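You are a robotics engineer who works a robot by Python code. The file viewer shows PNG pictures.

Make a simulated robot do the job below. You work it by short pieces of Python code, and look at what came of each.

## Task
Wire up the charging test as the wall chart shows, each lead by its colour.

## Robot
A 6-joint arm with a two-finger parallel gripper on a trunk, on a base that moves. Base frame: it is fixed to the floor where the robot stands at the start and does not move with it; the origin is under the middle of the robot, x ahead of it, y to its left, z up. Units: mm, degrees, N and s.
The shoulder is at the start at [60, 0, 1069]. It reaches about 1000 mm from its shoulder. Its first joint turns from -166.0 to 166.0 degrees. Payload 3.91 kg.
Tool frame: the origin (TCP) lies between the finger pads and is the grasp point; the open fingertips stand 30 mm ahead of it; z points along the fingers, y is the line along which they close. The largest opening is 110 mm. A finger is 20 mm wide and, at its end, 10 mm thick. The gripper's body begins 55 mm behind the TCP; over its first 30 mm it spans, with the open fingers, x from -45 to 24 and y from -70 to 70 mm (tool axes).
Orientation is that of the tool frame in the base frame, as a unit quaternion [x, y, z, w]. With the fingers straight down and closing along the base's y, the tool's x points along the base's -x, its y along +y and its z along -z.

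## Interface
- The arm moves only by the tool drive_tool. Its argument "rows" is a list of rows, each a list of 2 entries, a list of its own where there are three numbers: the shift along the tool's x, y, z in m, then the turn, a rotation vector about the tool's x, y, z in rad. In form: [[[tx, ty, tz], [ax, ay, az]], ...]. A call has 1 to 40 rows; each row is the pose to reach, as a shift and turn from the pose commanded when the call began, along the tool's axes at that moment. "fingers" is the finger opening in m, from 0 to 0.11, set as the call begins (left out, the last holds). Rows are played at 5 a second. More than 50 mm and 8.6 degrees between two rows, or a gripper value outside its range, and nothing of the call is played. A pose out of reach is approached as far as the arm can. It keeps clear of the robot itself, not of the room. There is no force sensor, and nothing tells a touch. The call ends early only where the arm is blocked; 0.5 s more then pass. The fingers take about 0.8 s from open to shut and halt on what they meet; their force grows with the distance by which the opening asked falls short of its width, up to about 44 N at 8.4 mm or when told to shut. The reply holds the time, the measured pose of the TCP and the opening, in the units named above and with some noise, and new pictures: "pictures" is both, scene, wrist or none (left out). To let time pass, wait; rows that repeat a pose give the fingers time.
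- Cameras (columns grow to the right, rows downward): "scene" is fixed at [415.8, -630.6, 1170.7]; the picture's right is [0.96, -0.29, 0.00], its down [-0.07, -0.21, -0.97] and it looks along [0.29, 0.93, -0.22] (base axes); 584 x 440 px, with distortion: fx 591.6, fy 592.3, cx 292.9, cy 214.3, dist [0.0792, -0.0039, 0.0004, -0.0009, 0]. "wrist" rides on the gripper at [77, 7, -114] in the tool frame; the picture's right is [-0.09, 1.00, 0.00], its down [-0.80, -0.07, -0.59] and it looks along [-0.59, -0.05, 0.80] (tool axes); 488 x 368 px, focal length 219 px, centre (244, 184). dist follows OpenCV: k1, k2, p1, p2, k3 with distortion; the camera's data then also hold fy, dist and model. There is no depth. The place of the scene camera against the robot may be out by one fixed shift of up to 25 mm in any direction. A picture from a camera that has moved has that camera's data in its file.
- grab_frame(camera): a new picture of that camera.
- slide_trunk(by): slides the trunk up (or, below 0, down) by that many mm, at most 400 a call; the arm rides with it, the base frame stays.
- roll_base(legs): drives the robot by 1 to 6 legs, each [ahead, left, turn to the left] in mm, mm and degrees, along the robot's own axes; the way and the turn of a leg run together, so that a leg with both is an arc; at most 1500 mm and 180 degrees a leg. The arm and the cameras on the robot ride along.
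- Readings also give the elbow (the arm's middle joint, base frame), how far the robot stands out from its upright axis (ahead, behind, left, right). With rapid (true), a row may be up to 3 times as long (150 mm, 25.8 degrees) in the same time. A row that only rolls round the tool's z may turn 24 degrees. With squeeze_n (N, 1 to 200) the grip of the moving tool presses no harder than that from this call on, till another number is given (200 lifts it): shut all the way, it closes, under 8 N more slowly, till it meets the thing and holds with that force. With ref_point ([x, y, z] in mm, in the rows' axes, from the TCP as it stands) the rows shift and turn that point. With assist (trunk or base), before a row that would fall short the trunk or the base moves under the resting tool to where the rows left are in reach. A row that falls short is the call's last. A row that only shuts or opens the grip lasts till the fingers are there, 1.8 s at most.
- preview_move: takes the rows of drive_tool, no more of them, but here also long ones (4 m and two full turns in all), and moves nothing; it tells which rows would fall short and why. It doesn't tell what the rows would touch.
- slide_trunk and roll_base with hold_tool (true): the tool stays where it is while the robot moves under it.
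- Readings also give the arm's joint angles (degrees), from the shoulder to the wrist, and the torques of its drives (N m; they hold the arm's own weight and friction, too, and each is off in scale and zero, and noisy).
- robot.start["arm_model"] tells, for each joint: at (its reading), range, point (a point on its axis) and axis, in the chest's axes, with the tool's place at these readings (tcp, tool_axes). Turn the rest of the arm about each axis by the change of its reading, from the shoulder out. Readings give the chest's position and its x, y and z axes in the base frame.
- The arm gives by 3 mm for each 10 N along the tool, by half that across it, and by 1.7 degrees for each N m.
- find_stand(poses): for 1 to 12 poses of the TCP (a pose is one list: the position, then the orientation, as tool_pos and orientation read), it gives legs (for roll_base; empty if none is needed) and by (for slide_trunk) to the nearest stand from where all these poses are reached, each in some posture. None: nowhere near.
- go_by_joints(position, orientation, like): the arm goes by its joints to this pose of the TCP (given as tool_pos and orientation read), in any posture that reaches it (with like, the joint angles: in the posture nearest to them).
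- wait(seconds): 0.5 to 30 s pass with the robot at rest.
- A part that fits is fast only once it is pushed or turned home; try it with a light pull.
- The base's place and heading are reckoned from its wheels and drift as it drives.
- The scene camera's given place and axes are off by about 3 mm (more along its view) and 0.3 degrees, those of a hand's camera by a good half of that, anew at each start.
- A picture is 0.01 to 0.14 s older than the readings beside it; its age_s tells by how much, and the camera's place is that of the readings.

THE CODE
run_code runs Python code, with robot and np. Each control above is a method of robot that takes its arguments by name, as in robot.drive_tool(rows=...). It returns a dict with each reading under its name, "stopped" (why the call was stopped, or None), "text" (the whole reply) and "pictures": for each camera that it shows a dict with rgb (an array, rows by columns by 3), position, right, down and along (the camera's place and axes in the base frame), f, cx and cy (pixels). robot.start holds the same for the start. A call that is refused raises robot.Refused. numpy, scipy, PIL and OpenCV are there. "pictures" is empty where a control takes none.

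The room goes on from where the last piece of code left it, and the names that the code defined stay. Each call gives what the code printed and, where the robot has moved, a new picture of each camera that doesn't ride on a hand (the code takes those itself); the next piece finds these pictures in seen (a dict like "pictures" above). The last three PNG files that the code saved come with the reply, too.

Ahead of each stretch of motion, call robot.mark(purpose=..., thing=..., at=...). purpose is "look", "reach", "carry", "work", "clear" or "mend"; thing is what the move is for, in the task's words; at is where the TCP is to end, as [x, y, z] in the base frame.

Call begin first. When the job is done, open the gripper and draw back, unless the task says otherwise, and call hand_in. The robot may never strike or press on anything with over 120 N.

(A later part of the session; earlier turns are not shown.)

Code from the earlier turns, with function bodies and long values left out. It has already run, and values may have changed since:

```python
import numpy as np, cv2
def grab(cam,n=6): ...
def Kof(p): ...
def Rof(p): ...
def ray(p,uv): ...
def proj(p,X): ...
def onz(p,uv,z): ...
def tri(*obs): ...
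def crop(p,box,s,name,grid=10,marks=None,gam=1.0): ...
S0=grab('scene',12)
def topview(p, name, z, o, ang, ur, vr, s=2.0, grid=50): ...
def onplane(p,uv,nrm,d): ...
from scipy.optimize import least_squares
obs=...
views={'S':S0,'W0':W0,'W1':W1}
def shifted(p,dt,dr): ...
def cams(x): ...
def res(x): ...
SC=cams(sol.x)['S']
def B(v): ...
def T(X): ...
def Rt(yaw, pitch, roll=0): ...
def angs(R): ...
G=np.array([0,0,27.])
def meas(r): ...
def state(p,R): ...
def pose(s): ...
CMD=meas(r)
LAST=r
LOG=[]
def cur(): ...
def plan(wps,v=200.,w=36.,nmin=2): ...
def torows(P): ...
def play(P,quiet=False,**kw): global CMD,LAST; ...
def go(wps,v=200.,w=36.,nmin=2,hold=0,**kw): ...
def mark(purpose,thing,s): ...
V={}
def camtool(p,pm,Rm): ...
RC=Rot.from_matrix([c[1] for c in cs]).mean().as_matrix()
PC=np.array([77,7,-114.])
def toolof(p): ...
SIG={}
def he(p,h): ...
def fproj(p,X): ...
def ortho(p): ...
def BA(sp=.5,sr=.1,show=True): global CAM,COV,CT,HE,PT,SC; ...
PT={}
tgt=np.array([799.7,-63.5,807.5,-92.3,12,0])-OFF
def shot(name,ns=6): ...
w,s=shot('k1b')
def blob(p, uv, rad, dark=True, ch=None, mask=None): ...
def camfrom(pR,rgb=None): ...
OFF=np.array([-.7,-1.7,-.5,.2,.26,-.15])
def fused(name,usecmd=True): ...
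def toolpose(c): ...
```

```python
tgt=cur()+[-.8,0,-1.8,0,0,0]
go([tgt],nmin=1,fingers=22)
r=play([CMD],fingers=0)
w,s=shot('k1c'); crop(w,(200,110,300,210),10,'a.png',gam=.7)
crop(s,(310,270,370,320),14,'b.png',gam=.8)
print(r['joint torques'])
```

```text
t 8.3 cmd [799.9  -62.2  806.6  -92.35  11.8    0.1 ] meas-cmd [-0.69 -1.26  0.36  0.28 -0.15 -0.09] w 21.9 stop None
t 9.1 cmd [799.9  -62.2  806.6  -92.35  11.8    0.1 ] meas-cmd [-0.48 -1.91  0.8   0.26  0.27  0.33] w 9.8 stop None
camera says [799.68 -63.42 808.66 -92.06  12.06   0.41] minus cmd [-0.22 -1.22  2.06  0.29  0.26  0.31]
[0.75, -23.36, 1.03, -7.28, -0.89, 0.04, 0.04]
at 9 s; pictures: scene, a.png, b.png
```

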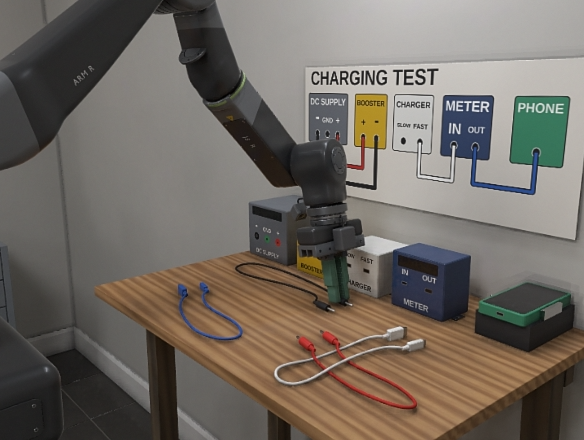

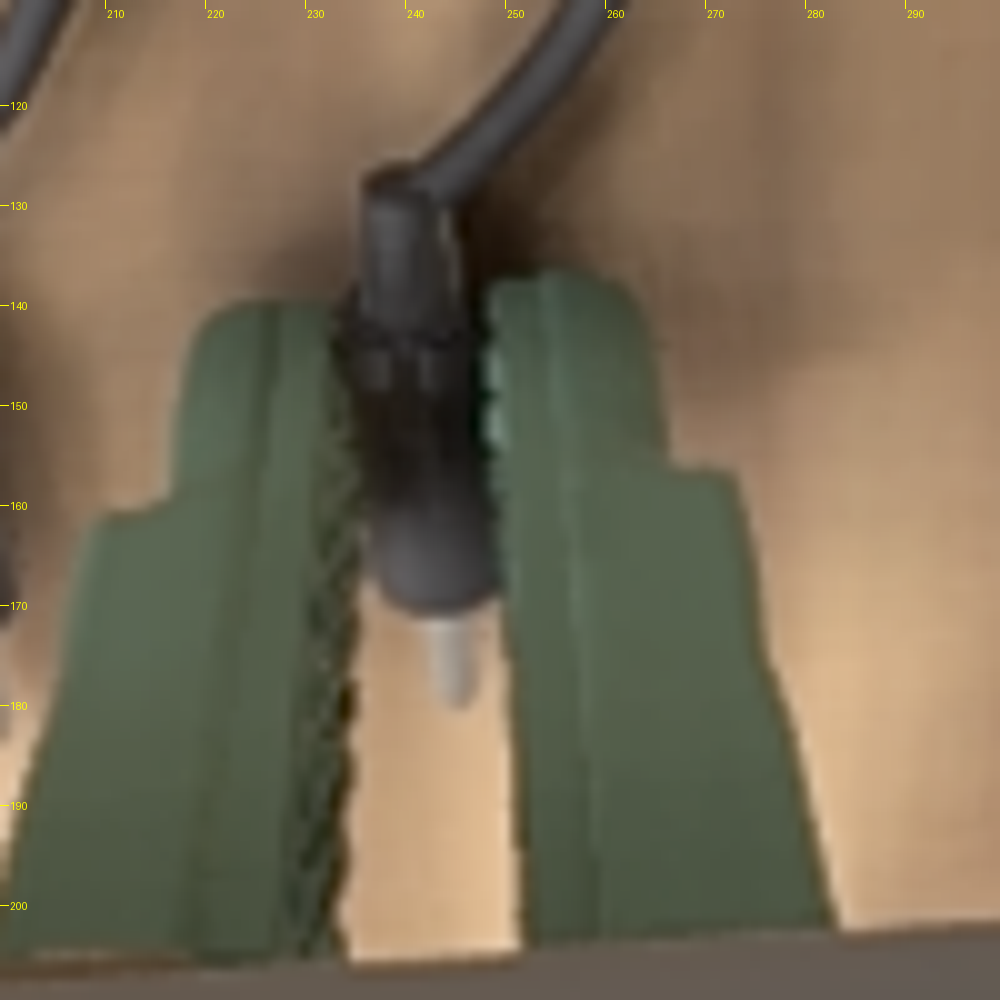

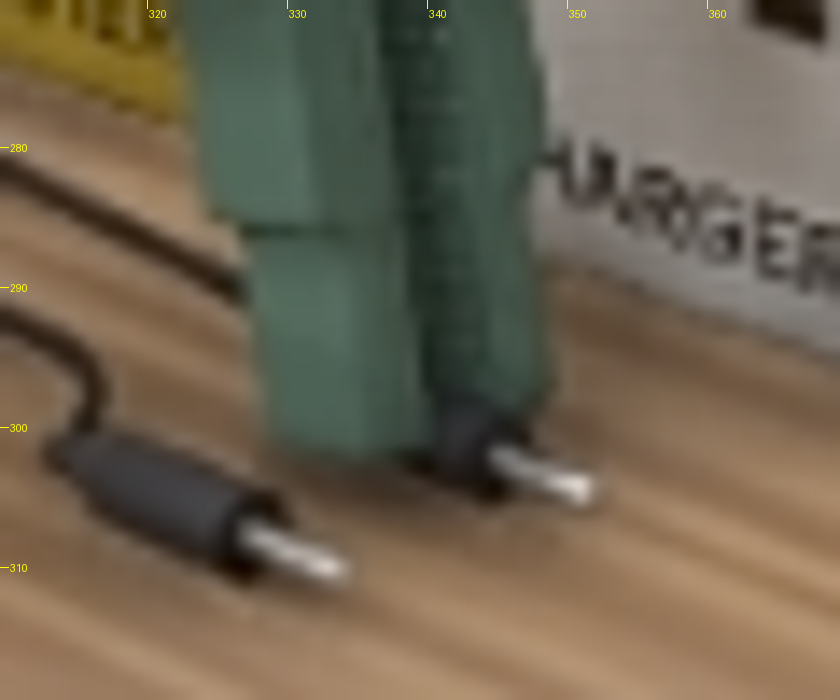

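```python
def match(pa,pb,uv,rad=8,guess=None):
    a=pa['rgb'].mean(2).astype(np.float32); b=pb['rgb'].mean(2).astype(np.float32)
    t=cv2.getRectSubPix(a,(2*rad+1,2*rad+1),tuple(map(float,uv))); g=uv if guess is None else guess
    M=np.array([[1,0,g[0]-rad],[0,1,g[1]-rad]],np.float32)
    cc,M=cv2.findTransformECC(t,b,M,cv2.MOTION_TRANSLATION,(3,100,1e-6),None,1)
    return M[:,2]+rad,cc
o={}
for k in('slow','fast','chBR','meBL','chTL'):
    try:
        o[k],cc=match(views['k1b'],views['k1c'],obs['k1b'][k],14); print(k,o[k]-obs['k1b'][k],cc)
    except Exception as e: print(k,'fail')
for uv in[(183,135),(345,80),(210,40),(40,150),(400,125)]:
    q,cc=match(views['k1b'],views['k1c'],uv,12); print(uv,q-uv,cc)
for uv in[(320,235),(345,235),(325,200),(330,170)]:
    q,cc=match(V['k1b']['s'],V['k1c']['s'],uv,10); print('scene',uv,q-uv,cc)
print(V['k1b']['r']['joint torques'],V['k1b']['r']['joint angles'],r['joint angles'])
crop(s,(280,200,390,320),9,'b.png',gam=.7)
```

```text
slow [ 2.13 -1.84] 0.9964645338070085
fast [ 1.38 -0.3 ] 0.9778799830948827
chBR [ 0.67 -1.06] 0.956320697679784
meBL [ 0.72 -0.88] 0.6935232532446929
chTL [ 4.83 -3.24] 0.9947525888953769
(183, 135) [ 0.11 -0.04] 0.9947553297863596
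(345, 80) [ 1.17 -1.46] 0.9840195934102149
(210, 40) [ 0.21 -4.39] 0.9950687391300466
(40, 150) [-1.49  0.98] 0.9988463647979997
(400, 125) [-0.38  2.7 ] 0.295654558685074
scene (320, 235) [-0.68  0.65] 0.9454765922564419
scene (345, 235) [-0.56  0.48] 0.9701345468982608
scene (325, 200) [-0.44  0.54] 0.9623232666003938
scene (330, 170) [-1.11 -0.02] 0.975329633387086
[0.67, -23.96, 0.92, -6.95, -0.97, -0.02, 0.04] [-6.7, 63.1, 0.0, 70.6, -15.7, 49.5, 109.9] [-6.6, 62.9, 0.0, 71.3, -16.1, 48.4, 110.3]
at 9 s; pictures: b.png
```

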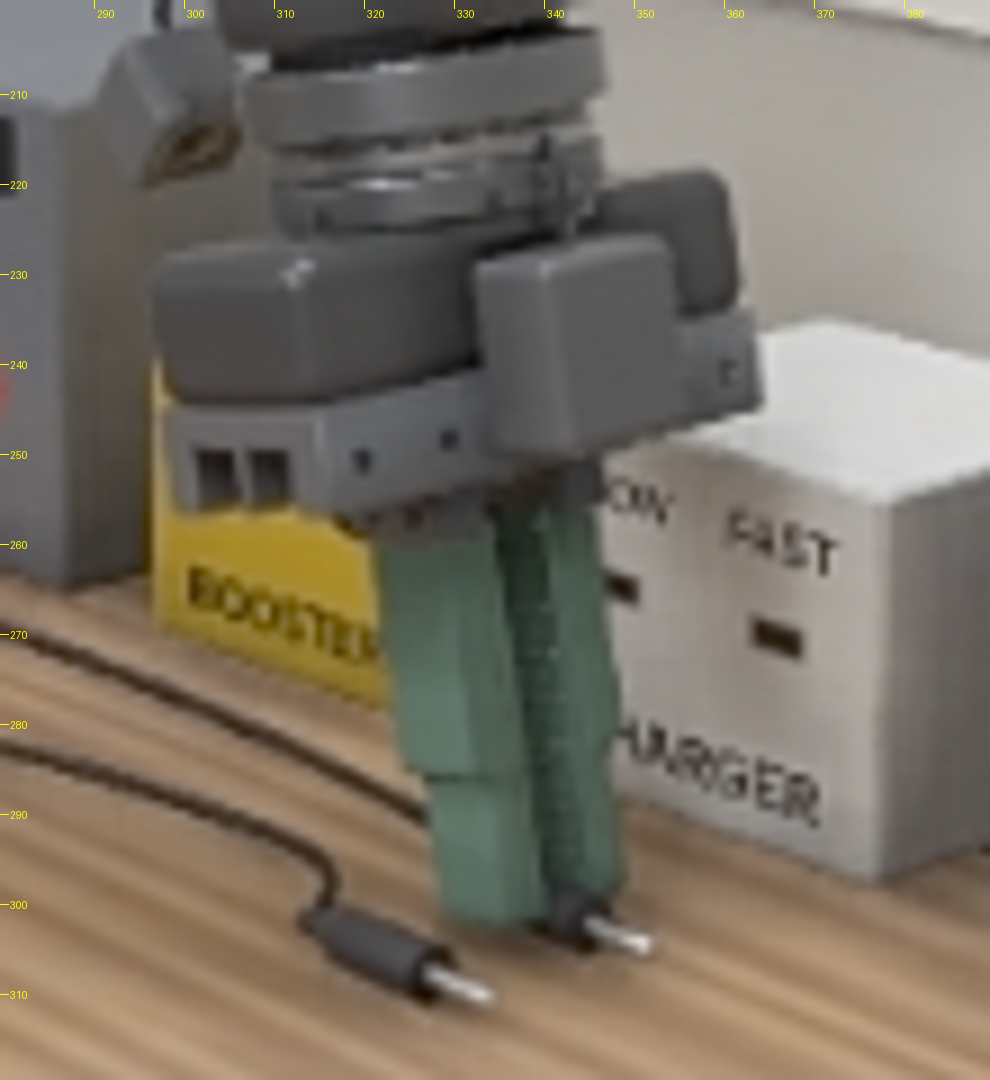

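```python
fused('k1c',False); obs['k1c']={k:tuple(o[k]) for k in('slow','fast','chBR','chTL')}
BA(show=False)
for v in('k1a','k1b','k1c'): print(state(*toolpose(CAM[v])),state(*V[v]['cmd']))
ims=[]
for v,wd in(('k1b',36),('k1c',10)):
    p,R=toolpose(CAM[v]); pts=[p+R@np.array([x,y,30]) for x in(10,-10) for y in(-wd/2-10,-wd/2,wd/2,wd/2+10)]+[p+R@np.array([x,y,-55]) for x in(20,-20) for y in(-70,70)]+[PT['k1'],PT['k2']]
    sv={**SC,'rgb':V[v]['s']['rgb']}
    crop(sv,(295,235,370,315),14,v+'.png',gam=.7,marks=proj(sv,pts))
```

```text
scene [-9.56  4.69  0.39  0.15  0.1   0.02] HE [ 0.8   0.94 -0.49 -0.04  0.2  -0.07] +- [0.39 0.38 0.91 0.12 0.12 0.11] gap 0.8537372501597899 rms 0.35865302130284754
[796.12 -59.79 865.69 -89.88  12.27  -0.1 ] [797.  -58.  866.5 -90.   12.    0. ]
[800.18 -63.71 808.28 -92.04  12.11  -0.11] [800.7  -62.2  808.4  -92.35  11.8    0.1 ]
[799.62 -64.15 807.9  -92.08  12.05   0.41] [799.9  -62.2  806.6  -92.35  11.8    0.1 ]
at 9 s; pictures: k1b.png, k1c.png
```

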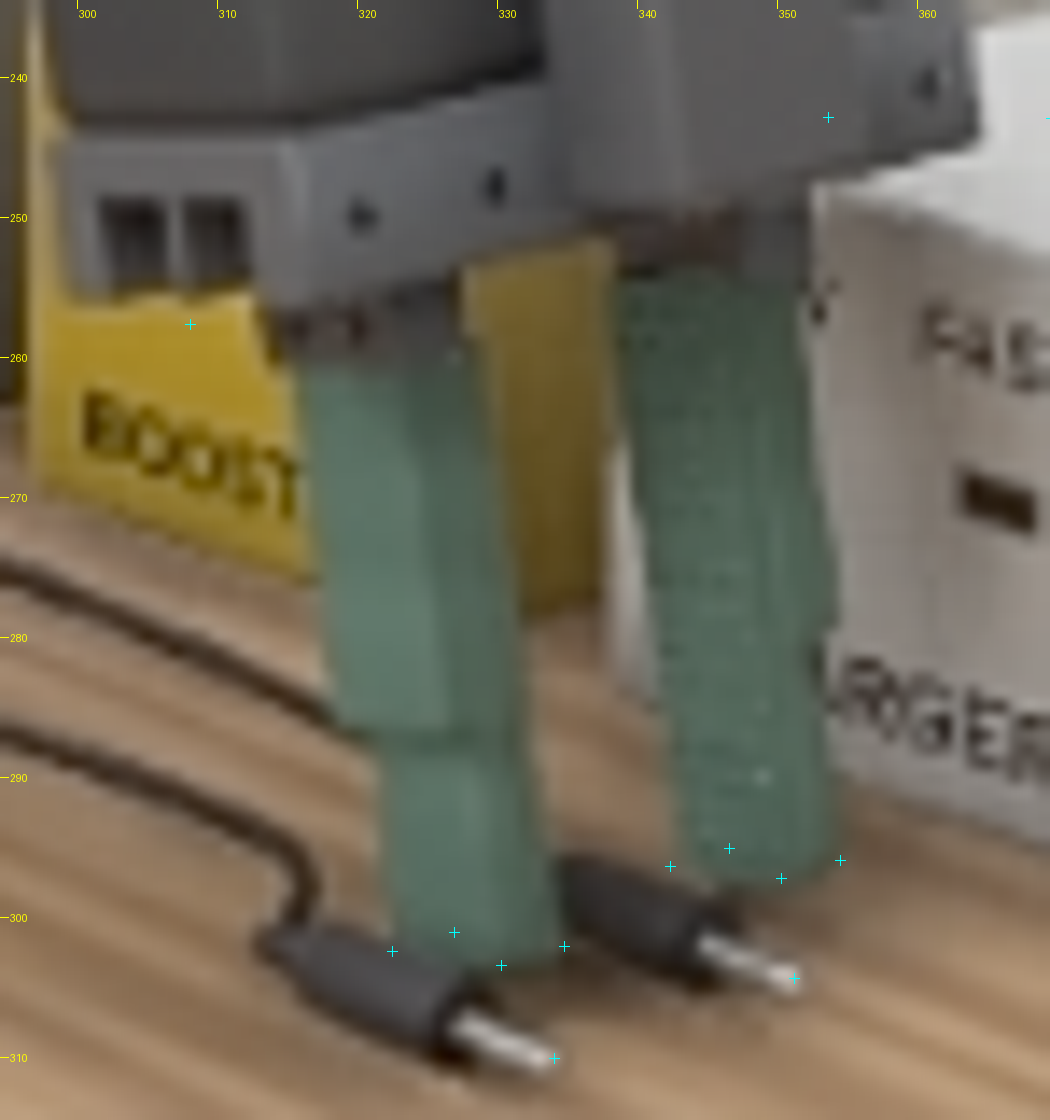

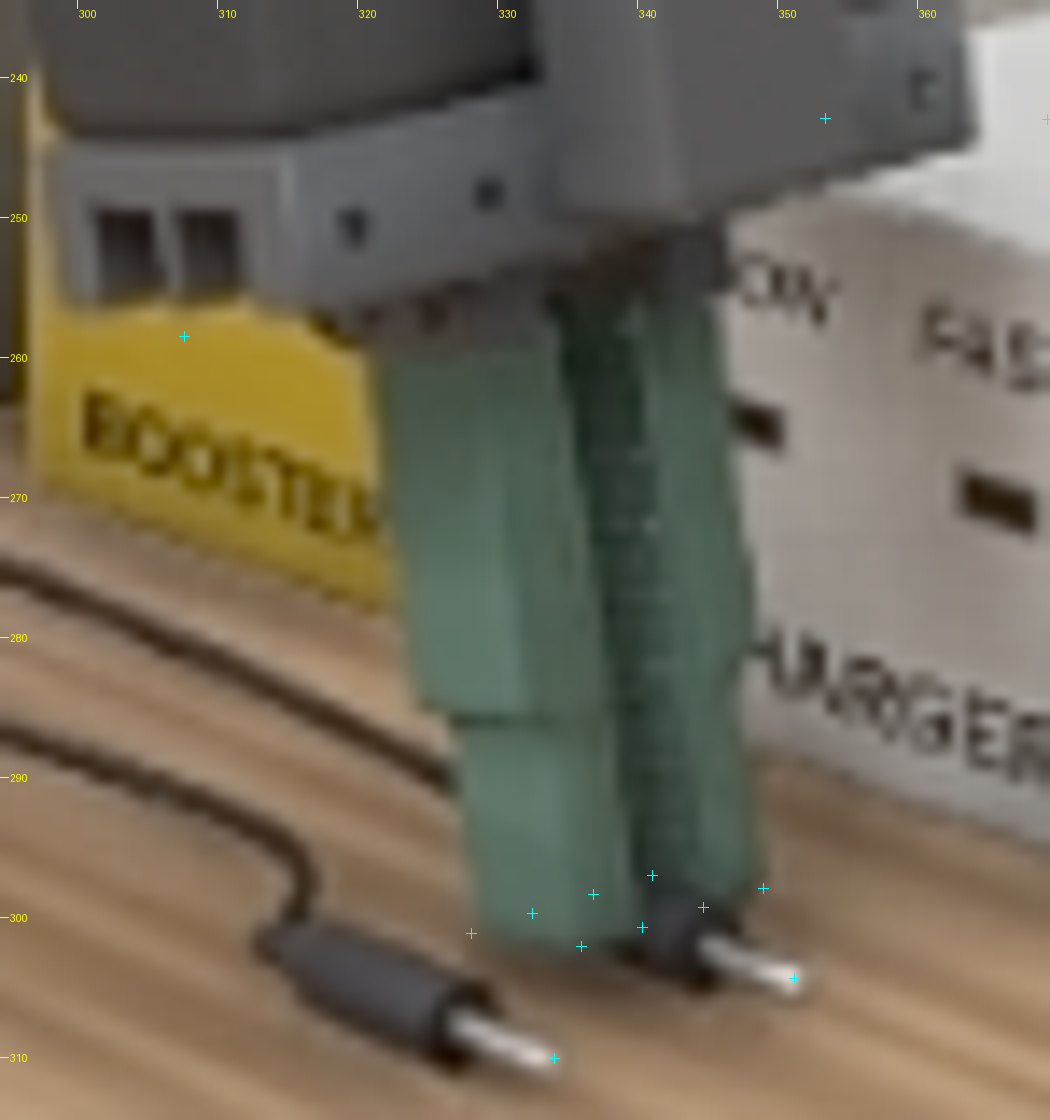

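```python
for c,m,r_ in LOG: print(c,m-c,r_['joint angles'],r_['joint torques'],r_['chest position'])
```

```text
[797.  -58.  866.5 -90.   12.    0. ] [-1.59 -1.82 -0.98  0.09  0.26 -0.09] [-7.2, 57.1, 0.0, 71.9, -15.1, 53.7, 106.9] [0.69, -22.58, 0.99, -7.76, -0.99, 0.07, 0.02] [139.3, 30.6, 1069.4]
[800.7  -62.2  808.4  -92.35  11.8    0.1 ] [-0.17 -2.85 -1.    0.36  0.33 -0.2 ] [-6.7, 63.1, 0.0, 70.6, -15.7, 49.5, 109.9] [0.67, -23.96, 0.92, -6.95, -0.97, -0.02, 0.04] [139.6, 30.8, 1069.4]
[799.9  -62.2  806.6  -92.35  11.8    0.1 ] [-0.69 -1.26  0.36  0.28 -0.15 -0.09] [-6.5, 63.0, 0.0, 70.9, -15.4, 48.9, 109.7] [0.85, -23.57, 1.0, -7.52, -0.95, 0.08, 0.03] [139.5, 30.7, 1069.4]
[799.9  -62.2  806.6  -92.35  11.8    0.1 ] [-0.48 -1.91  0.8   0.26  0.27  0.33] [-6.6, 62.9, 0.0, 71.3, -16.1, 48.4, 110.3] [0.75, -23.36, 1.03, -7.28, -0.89, 0.04, 0.04] [139.4, 30.7, 1069.4]
at 9 s; pictures: none, as the robot has not moved
```

```python
tgt=np.array([795,250,874,0,12.05,0])-OFF
mark('carry','black lead, first plug to DC SUPPLY minus',np.array([847,250,844,0,12,0]))
c=cur()
r=go([c+[-5,0,35,0,0,0],[765,30,905,-65,12,0],[760,190,905,-20,12,0],tgt],v=170)
w,s=shot('k1d'); crop(w,(130,60,350,215),6,'a.png',gam=.8,marks=proj(w,[PT[k] for k in('dc-','gnd','dc+')]))
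crop(s,(190,200,330,300),9,'b.png',gam=.8)
```

```text
t 13.9 cmd [795.7  251.7  874.5   -0.2   11.79   0.15] meas-cmd [-1.1  -0.84 -1.04 -0.09 -0.11 -0.34] w 9.8 stop None
camera says [794.77 251.05 873.95  -0.39  11.65  -0.08] minus cmd [-0.93 -0.65 -0.55 -0.19 -0.14 -0.23]
at 14 s; pictures: scene, a.png, b.png
```

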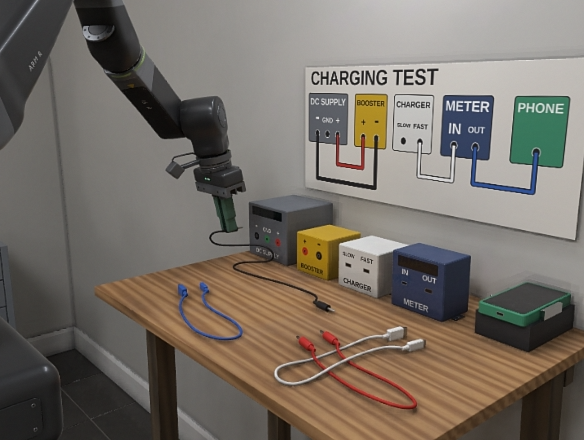

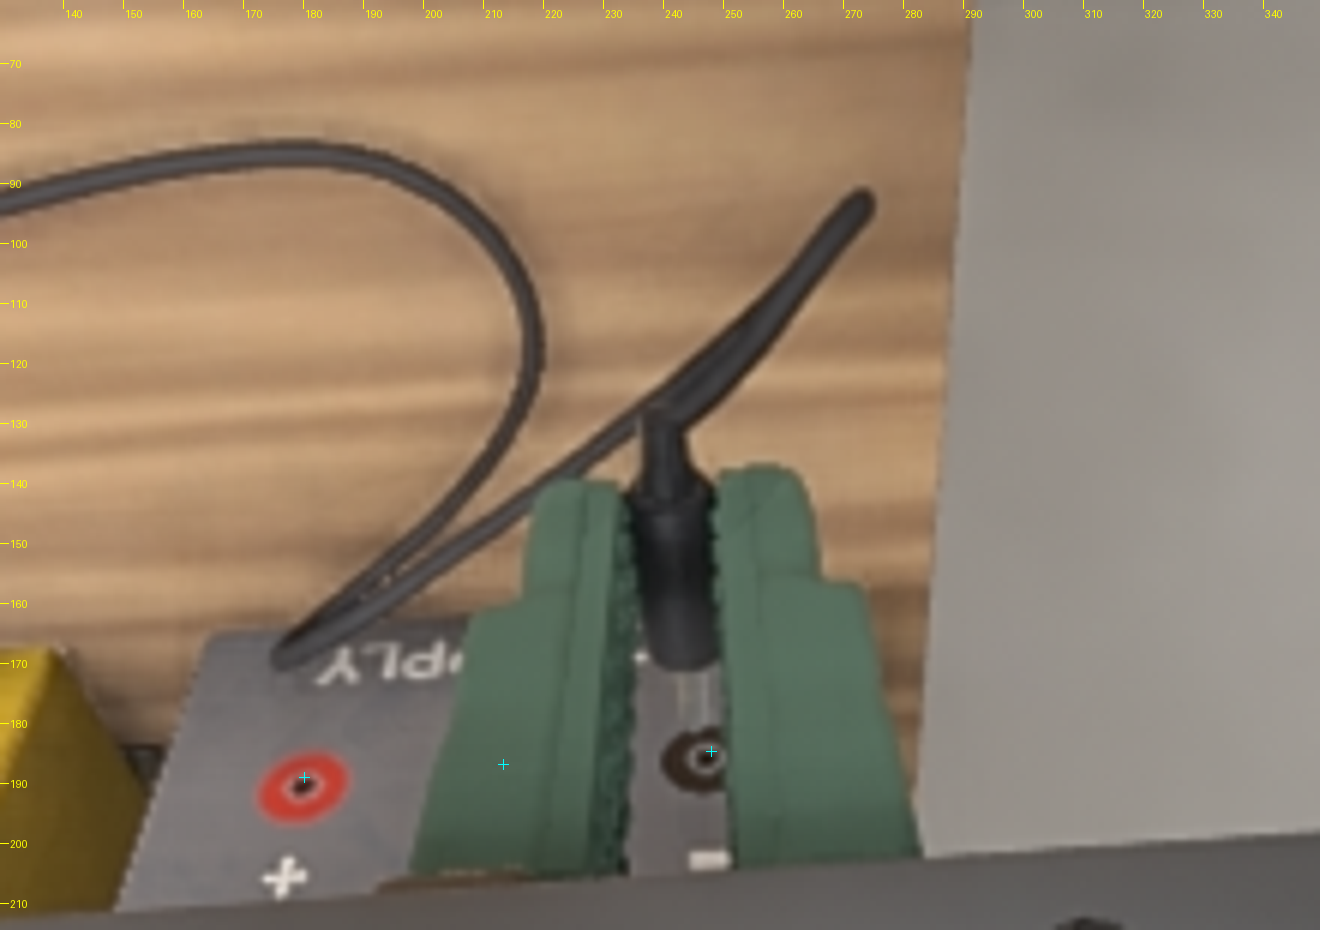

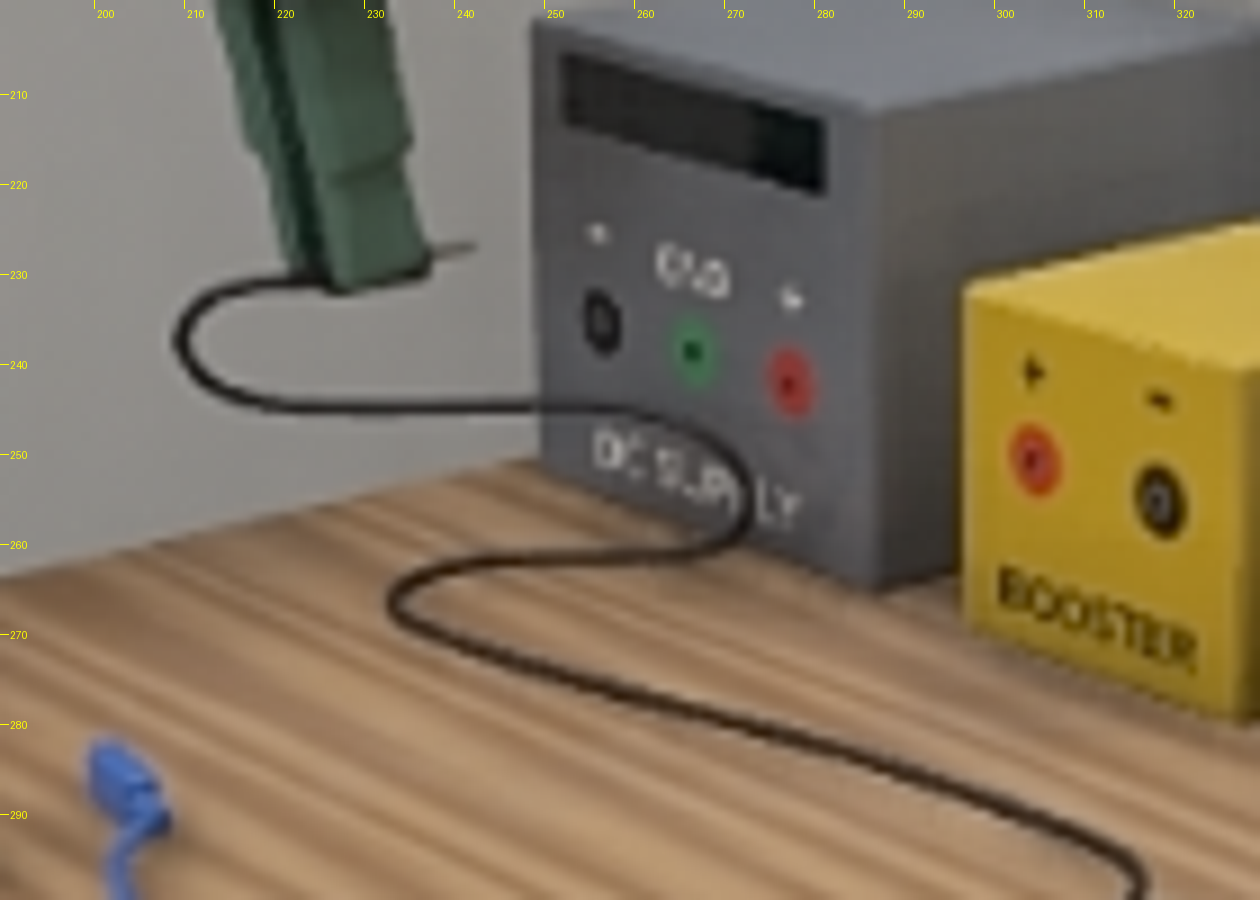

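```python
crop(w,(225,160,265,205),22,'a.png',grid=5,gam=.8); crop(w,(160,175,200,215),22,'b.png',grid=5)
crop(s,(215,215,285,250),20,'c.png',grid=5)
```

```text
at 14 s; pictures: a.png, b.png, c.png
```

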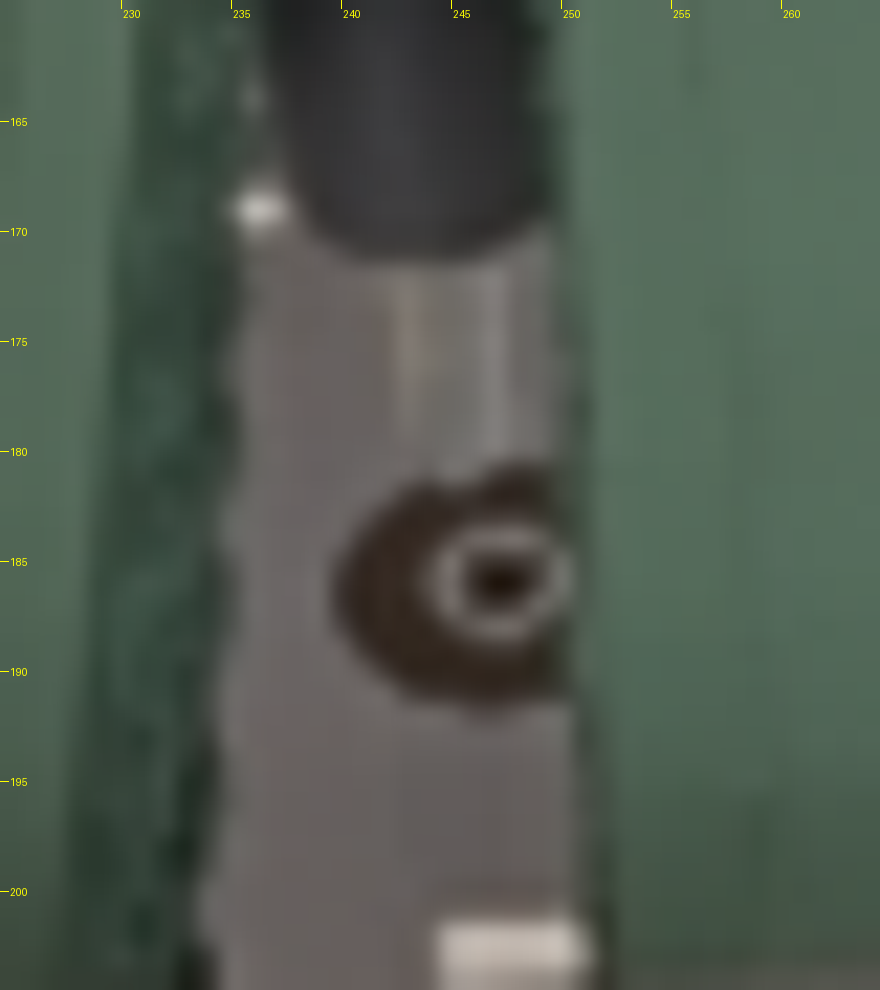

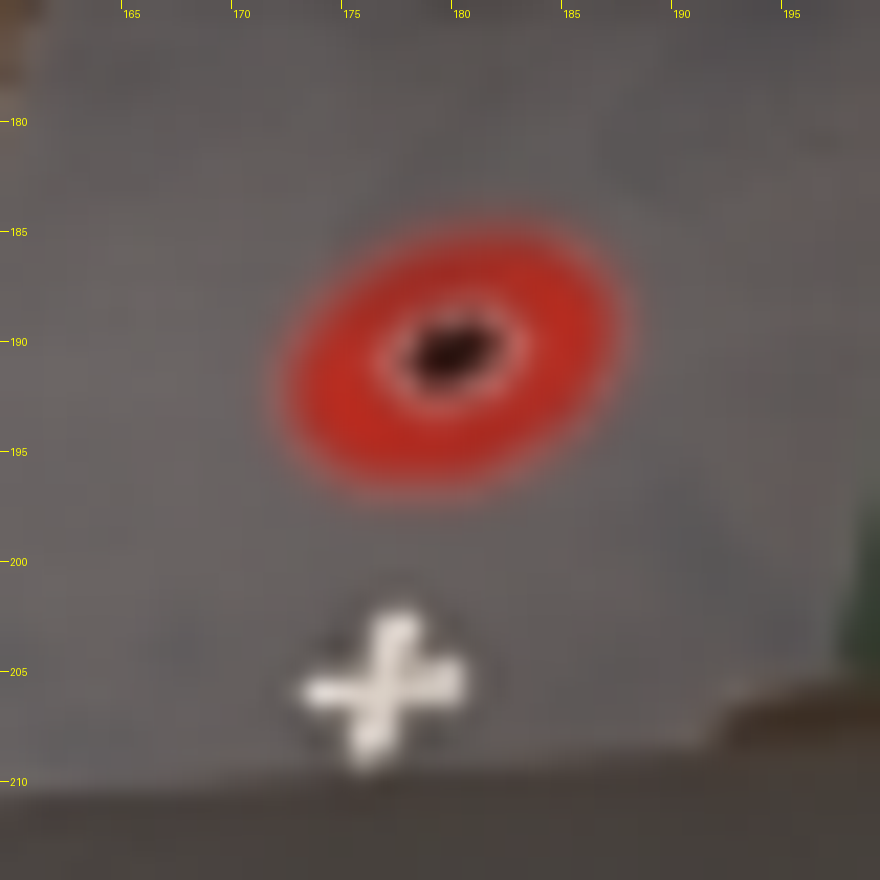

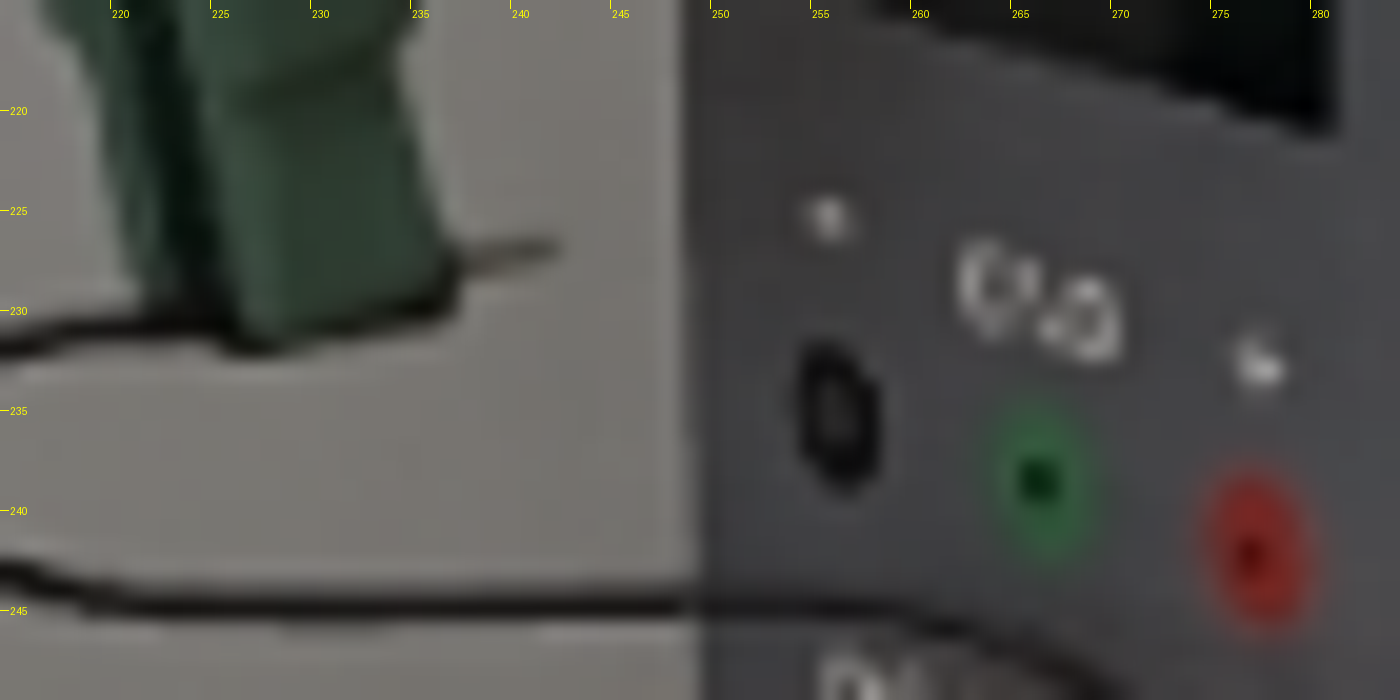

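```python
OFF=np.array([-.8,-1.0,-.6,0,.05,-.2])
fused('k1d'); obs['k1d']={'dc-':(247.2,185.9),'dc+':(180.0,190.6),'dcBR':(163.8,165.0)}
obs['S'].update({'dc-':(256.4,235.3),'dc+':(277.2,242.1)})
BA(show=False)
for k in('dc-','gnd','dc+','fast'): print(k,T(PT[k]))
def intool(v,X): p,R=toolpose(CAM[v]); return R.T@(X-p)
print('tip from grasp',intool('k1c',onz(CAM['k1c'],(245.0,178.3),T(PT['k1'])[2])))
X,e=tri((CAM['k1d'],(245.0,178.6)),(SC,(241.6,227.0))); print('tip from tri',intool('k1d',X),e,T(X))
print(state(*toolpose(CAM['k1d'])),cur())
```

```text
scene [-9.88  4.18 -0.7   0.27  0.15 -0.01] HE [ 0.75  1.03 -0.64 -0.01  0.21 -0.02] +- [0.38 0.37 0.86 0.11 0.11 0.1 ] gap 0.8960709195581712 rms 0.3608261008289972
dc- [863.86 250.04 845.01]
gnd [862.86 213.54 845.42]
dc+ [863.33 178.02 845.06]
fast [862.82 -67.94 844.52]
tip from grasp [-28.29  -0.18  34.84]
tip from tri [-30.07  -0.29  37.16] [0.1, 0.1] [826.05 250.46 869.68]
[794.54 250.92 873.54  -0.3   11.69  -0.09] [795.7  251.7  874.5   -0.2   11.79   0.15]
at 14 s; pictures: none, as the robot has not moved
```

```python
TIP=np.array([-29.0,-.2,35.8])  # centre of the pin's rounded end, tool frame
def gfor(tipT,a,tip=None):
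    tip=TIP if tip is None else tip
    R=Rt(*a); return np.r_[np.array(tipT,float)-T(R@(tip-G)),a]
off=state(*toolpose(CAM['k1d']))-cur(); print(off)
sock=T(PT['dc-']); A=np.array([0,12.05,0.])
tgt=gfor(sock+[-8,0,0],A)-off
r=go([tgt+[-10,0,2,0,0,0],tgt],v=70)
w,s=shot('k1e',10); crop(w,(215,150,275,215),16,'a.png',grid=5,gam=.8,marks=np.r_[proj(w,[PT[k] for k in('dc-','gnd','dc+')])])
crop(s,(225,215,295,255),20,'b.png',grid=5,gam=.8)
```

```text
[-1.16 -0.78 -0.96 -0.1  -0.1  -0.24]
t 15.2 cmd [826.82 251.02 848.52   0.1   12.15   0.24] meas-cmd [-1.71 -1.7  -1.23  0.13 -0.15 -0.09] w 9.8 stop None
camera says [825.68 250.09 848.4    0.13  11.86   0.27] minus cmd [-1.13 -0.93 -0.13  0.03 -0.3   0.03]
at 15 s; pictures: scene, a.png, b.png
```

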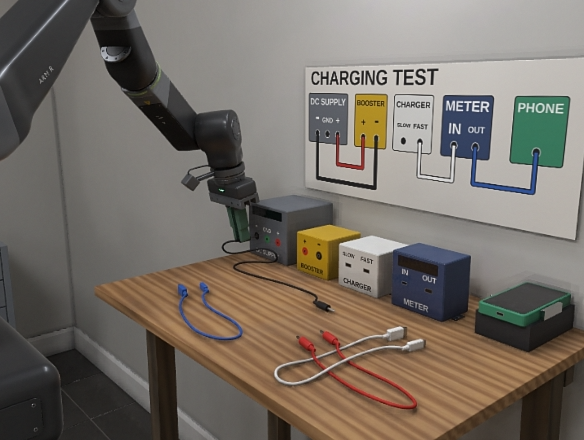

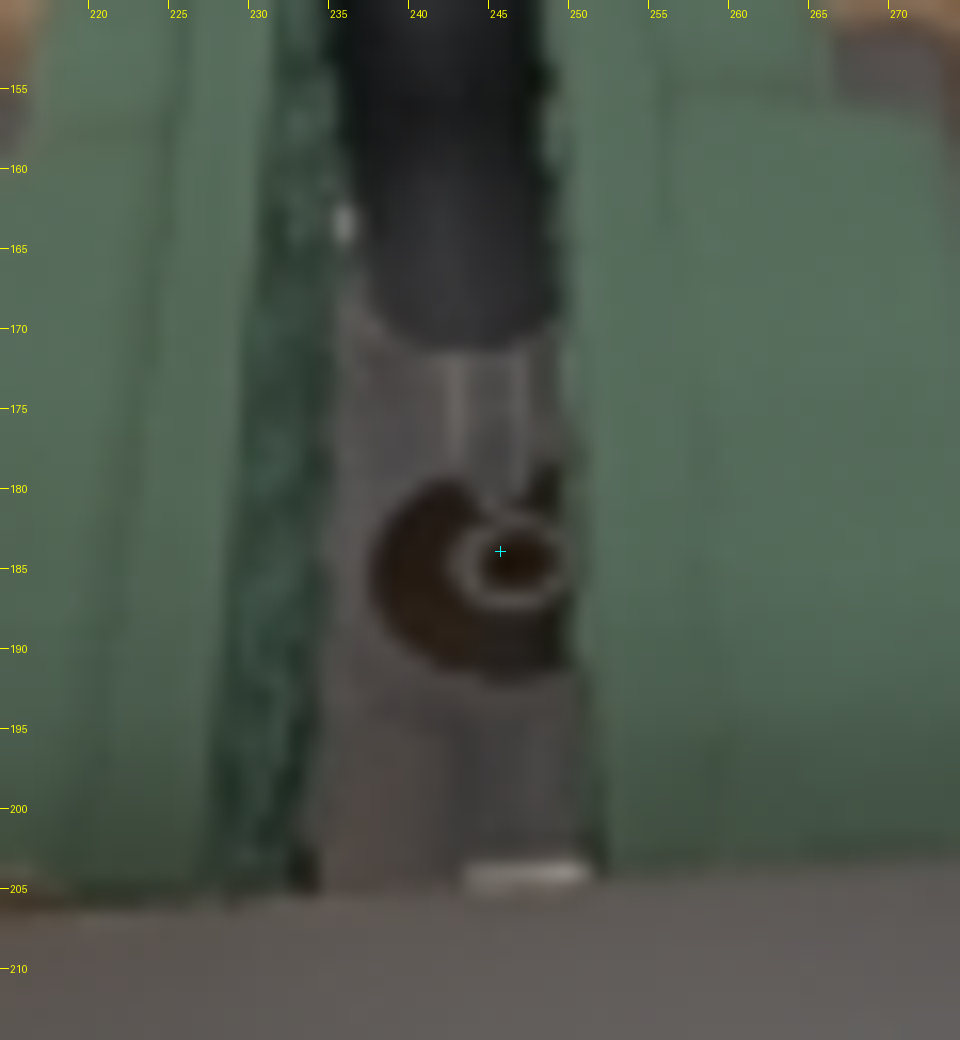

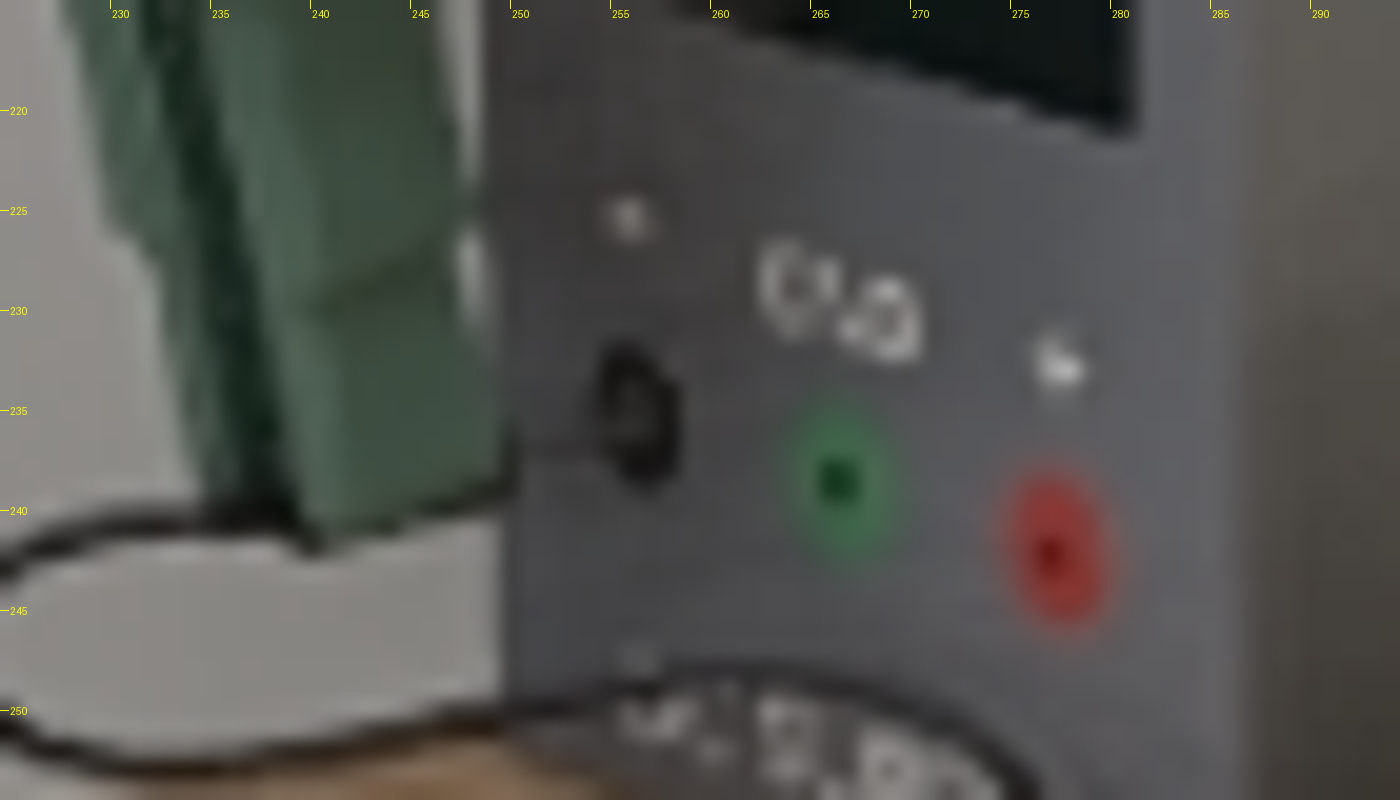

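```python
def ring(p,uv,rad,kind='red'):
    a=p['rgb']; u,v=np.round(uv).astype(int); rx,ry=(rad,rad) if np.isscalar(rad) else rad
    sub=a[v-ry:v+ry+1,u-rx:u+rx+1]; return sub
crop(w,(130,140,220,215),12,'a.png',grid=5,marks=proj(w,[PT[k] for k in('gnd','dc+')]))
print(proj(w,PT['dc+']),blob(w,proj(w,PT['dc+']),3,ch=(1,0,0)),blob(w,(246.4,184.5),(3,2)))
```

```text
[164.5  189.49] [165.25 190.29] [246.79 184.66]
at 15 s; pictures: a.png
```

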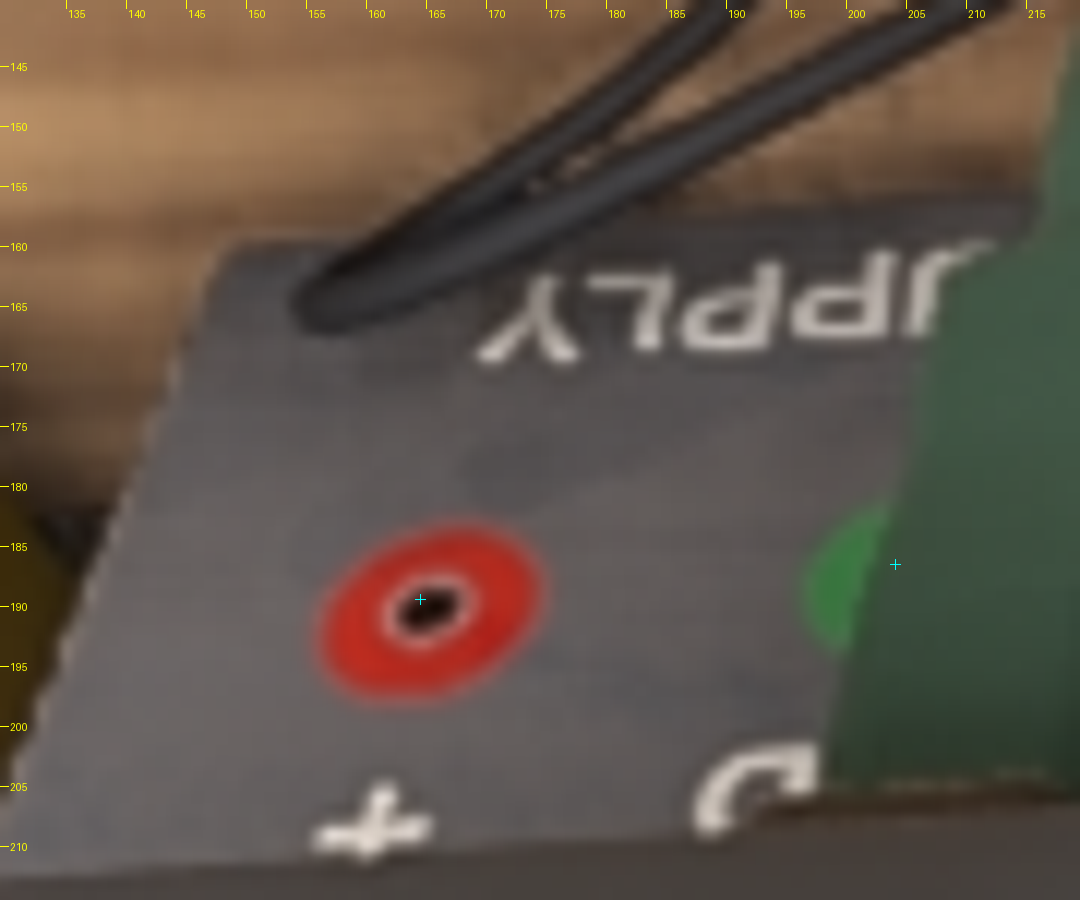

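```python
OFF=np.array([-1.2,-1.0,-.7,0,-.1,-.1])
fused('k1e'); obs['k1e']={'dc-':(246.5,184.5),'dc+':(165.0,190.3),'dcBR':(148.3,159.8)}
SIG.update({'dc-':.2,'dc+':.2})
BA(show=False)
for k in('dc-','gnd','dc+','fast','k1'): print(k,T(PT[k]))
def tipon(uv,depth):
    o,v=ray(CT,uv); return o+v*depth
print('tip from grasp',intool('k1c',onz(CAM['k1c'],(245.0,178.3),T(PT['k1'])[2])))
X,e=tri((CAM['k1d'],(245.0,178.6)),(SC,(241.6,227.0))); print('tip from tri',intool('k1d',X),e,T(X))
p,R=toolpose(CAM['k1e']); print(state(p,R),cur())
for dp in(183,184.5,186):
    t=tipon((245.1,178.7),dp); print(t,'socket minus tip',T(PT['dc-']-(p+R@t)),proj(SC,p+R@t))
print(proj(SC,PT['dc-']))
```

```text
scene [-9.75  4.05 -0.67  0.28  0.16  0.  ] HE [ 0.72  1.03 -0.69 -0.01  0.22 -0.  ] +- [0.37 0.37 0.84 0.11 0.11 0.09] gap 0.9090157549740334 rms 0.36402135135517627
dc- [863.78 250.2  845.07]
gnd [862.82 213.63 845.6 ]
dc+ [863.33 178.13 845.23]
fast [862.8  -67.86 844.64]
k1 [798.18 -95.43 806.32]
tip from grasp [-28.22  -0.17  34.73]
tip from tri [-30.    -0.29  37.01] [0.1, 0.1] [825.96 250.57 869.84]
[825.44 249.71 847.76   0.12  11.96   0.2 ] [826.82 251.02 848.52   0.1   12.15   0.24]
[-28.48  -0.11  34.51] socket minus tip [ 8.93  0.54 -1.25] [253.11 235.55]
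[-29.34  -0.18  35.74] socket minus tip [ 7.84  0.6  -0.22] [253.54 235.93]
[-30.2   -0.24  36.96] socket minus tip [6.74 0.66 0.8 ] [253.98 236.3 ]
[256.29 235.35]
at 15 s; pictures: none, as the robot has not moved
```

```python
c=cur()+[0,.6,.3,0,0,0]
mark('work','black lead, push plug into DC SUPPLY minus',c+[23,0,0,0,0,0])
r=go([c+[2.5,0,0,0,0,0],c+[10,0,0,0,0,0]],v=14); print(r['joint torques'],LOG[-2][2]['joint torques'])
w,s=shot('k1f',6); crop(w,(150,150,275,215),10,'a.png',grid=5,gam=.8,marks=np.r_[proj(w,[PT[k] for k in('dc-','gnd','dc+')])])
crop(s,(225,215,295,255),14,'b.png',grid=5,gam=.8)
```

```text
t 16.4 cmd [836.82 251.62 848.82   0.1   12.15   0.24] meas-cmd [-2.5  -1.92  0.57  0.25 -0.13  0.01] w 9.8 stop None
[2.7, -23.51, 0.96, -8.56, -1.29, -0.25, 0.04] [0.44, -24.89, 0.94, -8.66, -1.11, -0.24, 0.07]
camera says [834.14 249.01 849.4    0.4   12.08   0.25] minus cmd [-2.68 -2.61  0.58  0.31 -0.08  0.01]
at 16 s; pictures: scene, a.png, b.png
```

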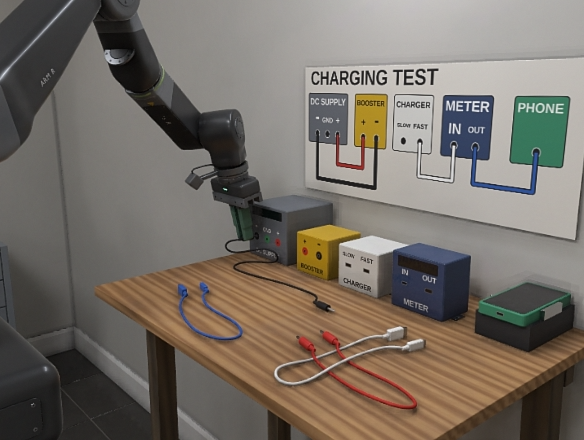

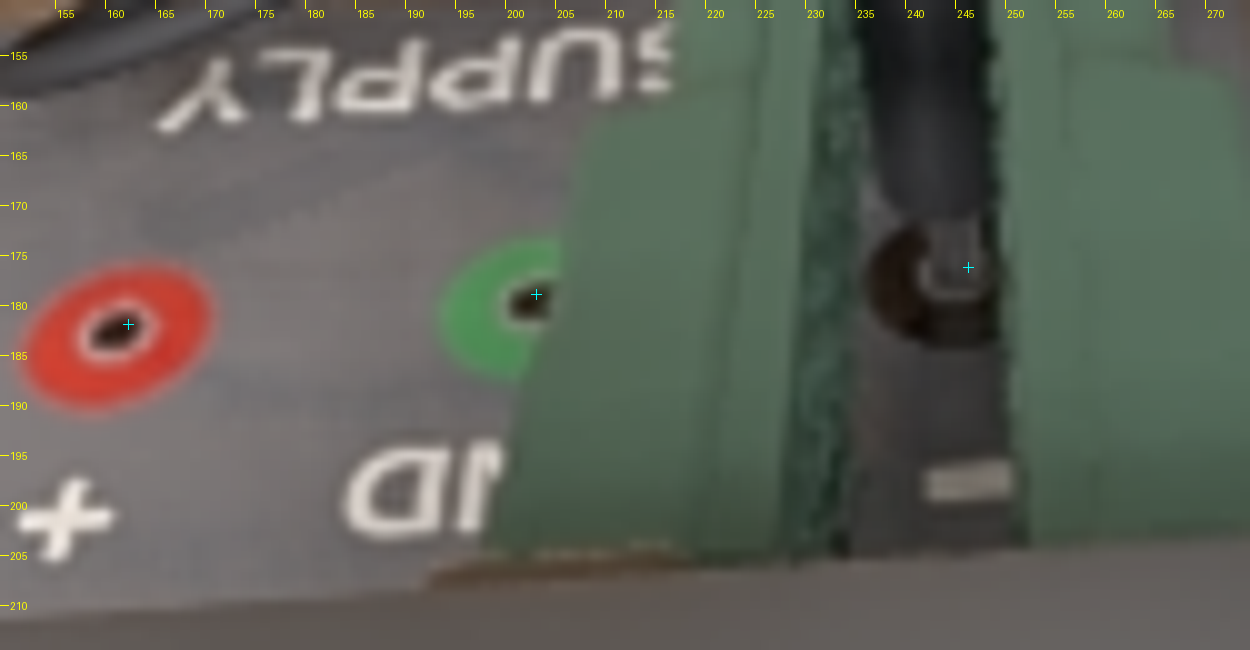

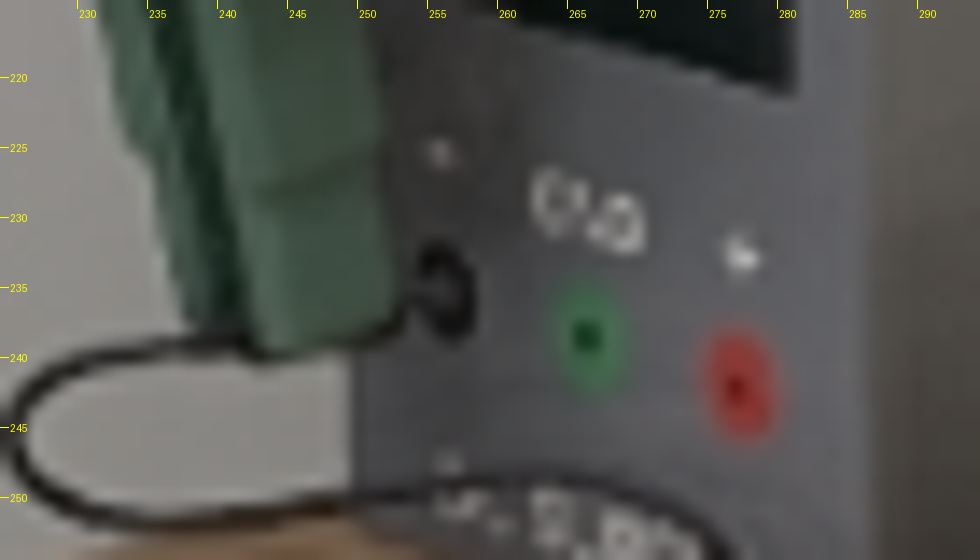

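```python
def track(name,uvs,show=True):
    fused(name,False); obs[name]=uvs; BA(show=False); st=state(*toolpose(CAM[name])); print(name,st,'minus cmd',st-state(*V[name]['cmd'])); return st
def quick(name,uvs):
    # pose of one view from known points, with the readings as prior
    p0=he(fused(name,False),HE); X=np.array([PT[k] for k in uvs]); U=np.array(list(uvs.values()))
    f=lambda x:np.r_[x[:3]/.5,x[3:]/.08,((fproj(shifted(p0,x[:3],np.radians(x[3:])),X)-U)/.25).ravel()]
    x=least_squares(f,np.zeros(6)).x; CAM[name]=shifted(p0,x[:3],np.radians(x[3:])); st=state(*toolpose(CAM[name]))
    print(name,st,'minus cmd',st-state(*V[name]['cmd'])); return st
quick('k1f',{'dc+':(161.0,182.6),'dc-':(244.7,176.6)})
c=cur()
r=go([c+[3,0,1,0,0,0],c+[14.5,0,1,0,0,0]],v=16); print(r['joint torques'])
w,s=shot('k1g',6); crop(w,(140,140,275,215),10,'a.png',grid=5,gam=.8,marks=np.r_[proj(w,[PT[k] for k in('dc-','gnd','dc+')])])
crop(s,(225,215,295,255),14,'b.png',grid=5,gam=.8)
```

```text
k1f [833.97 250.23 849.19   0.4   12.03   0.31] minus cmd [-2.85 -1.39  0.36  0.3  -0.12  0.07]
t 18.0 cmd [851.32 251.62 849.82   0.1   12.15   0.24] meas-cmd [-6.07 -1.96 -1.48  0.13 -0.62 -0.1 ] w 9.8 stop None
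[4.31, -26.14, 1.0, -13.22, -2.17, -1.27, 0.02]
camera says [845.69 249.84 848.84   0.3   11.44   0.21] minus cmd [-5.63 -1.79 -0.98  0.21 -0.72 -0.03]
at 18 s; pictures: scene, a.png, b.png
```

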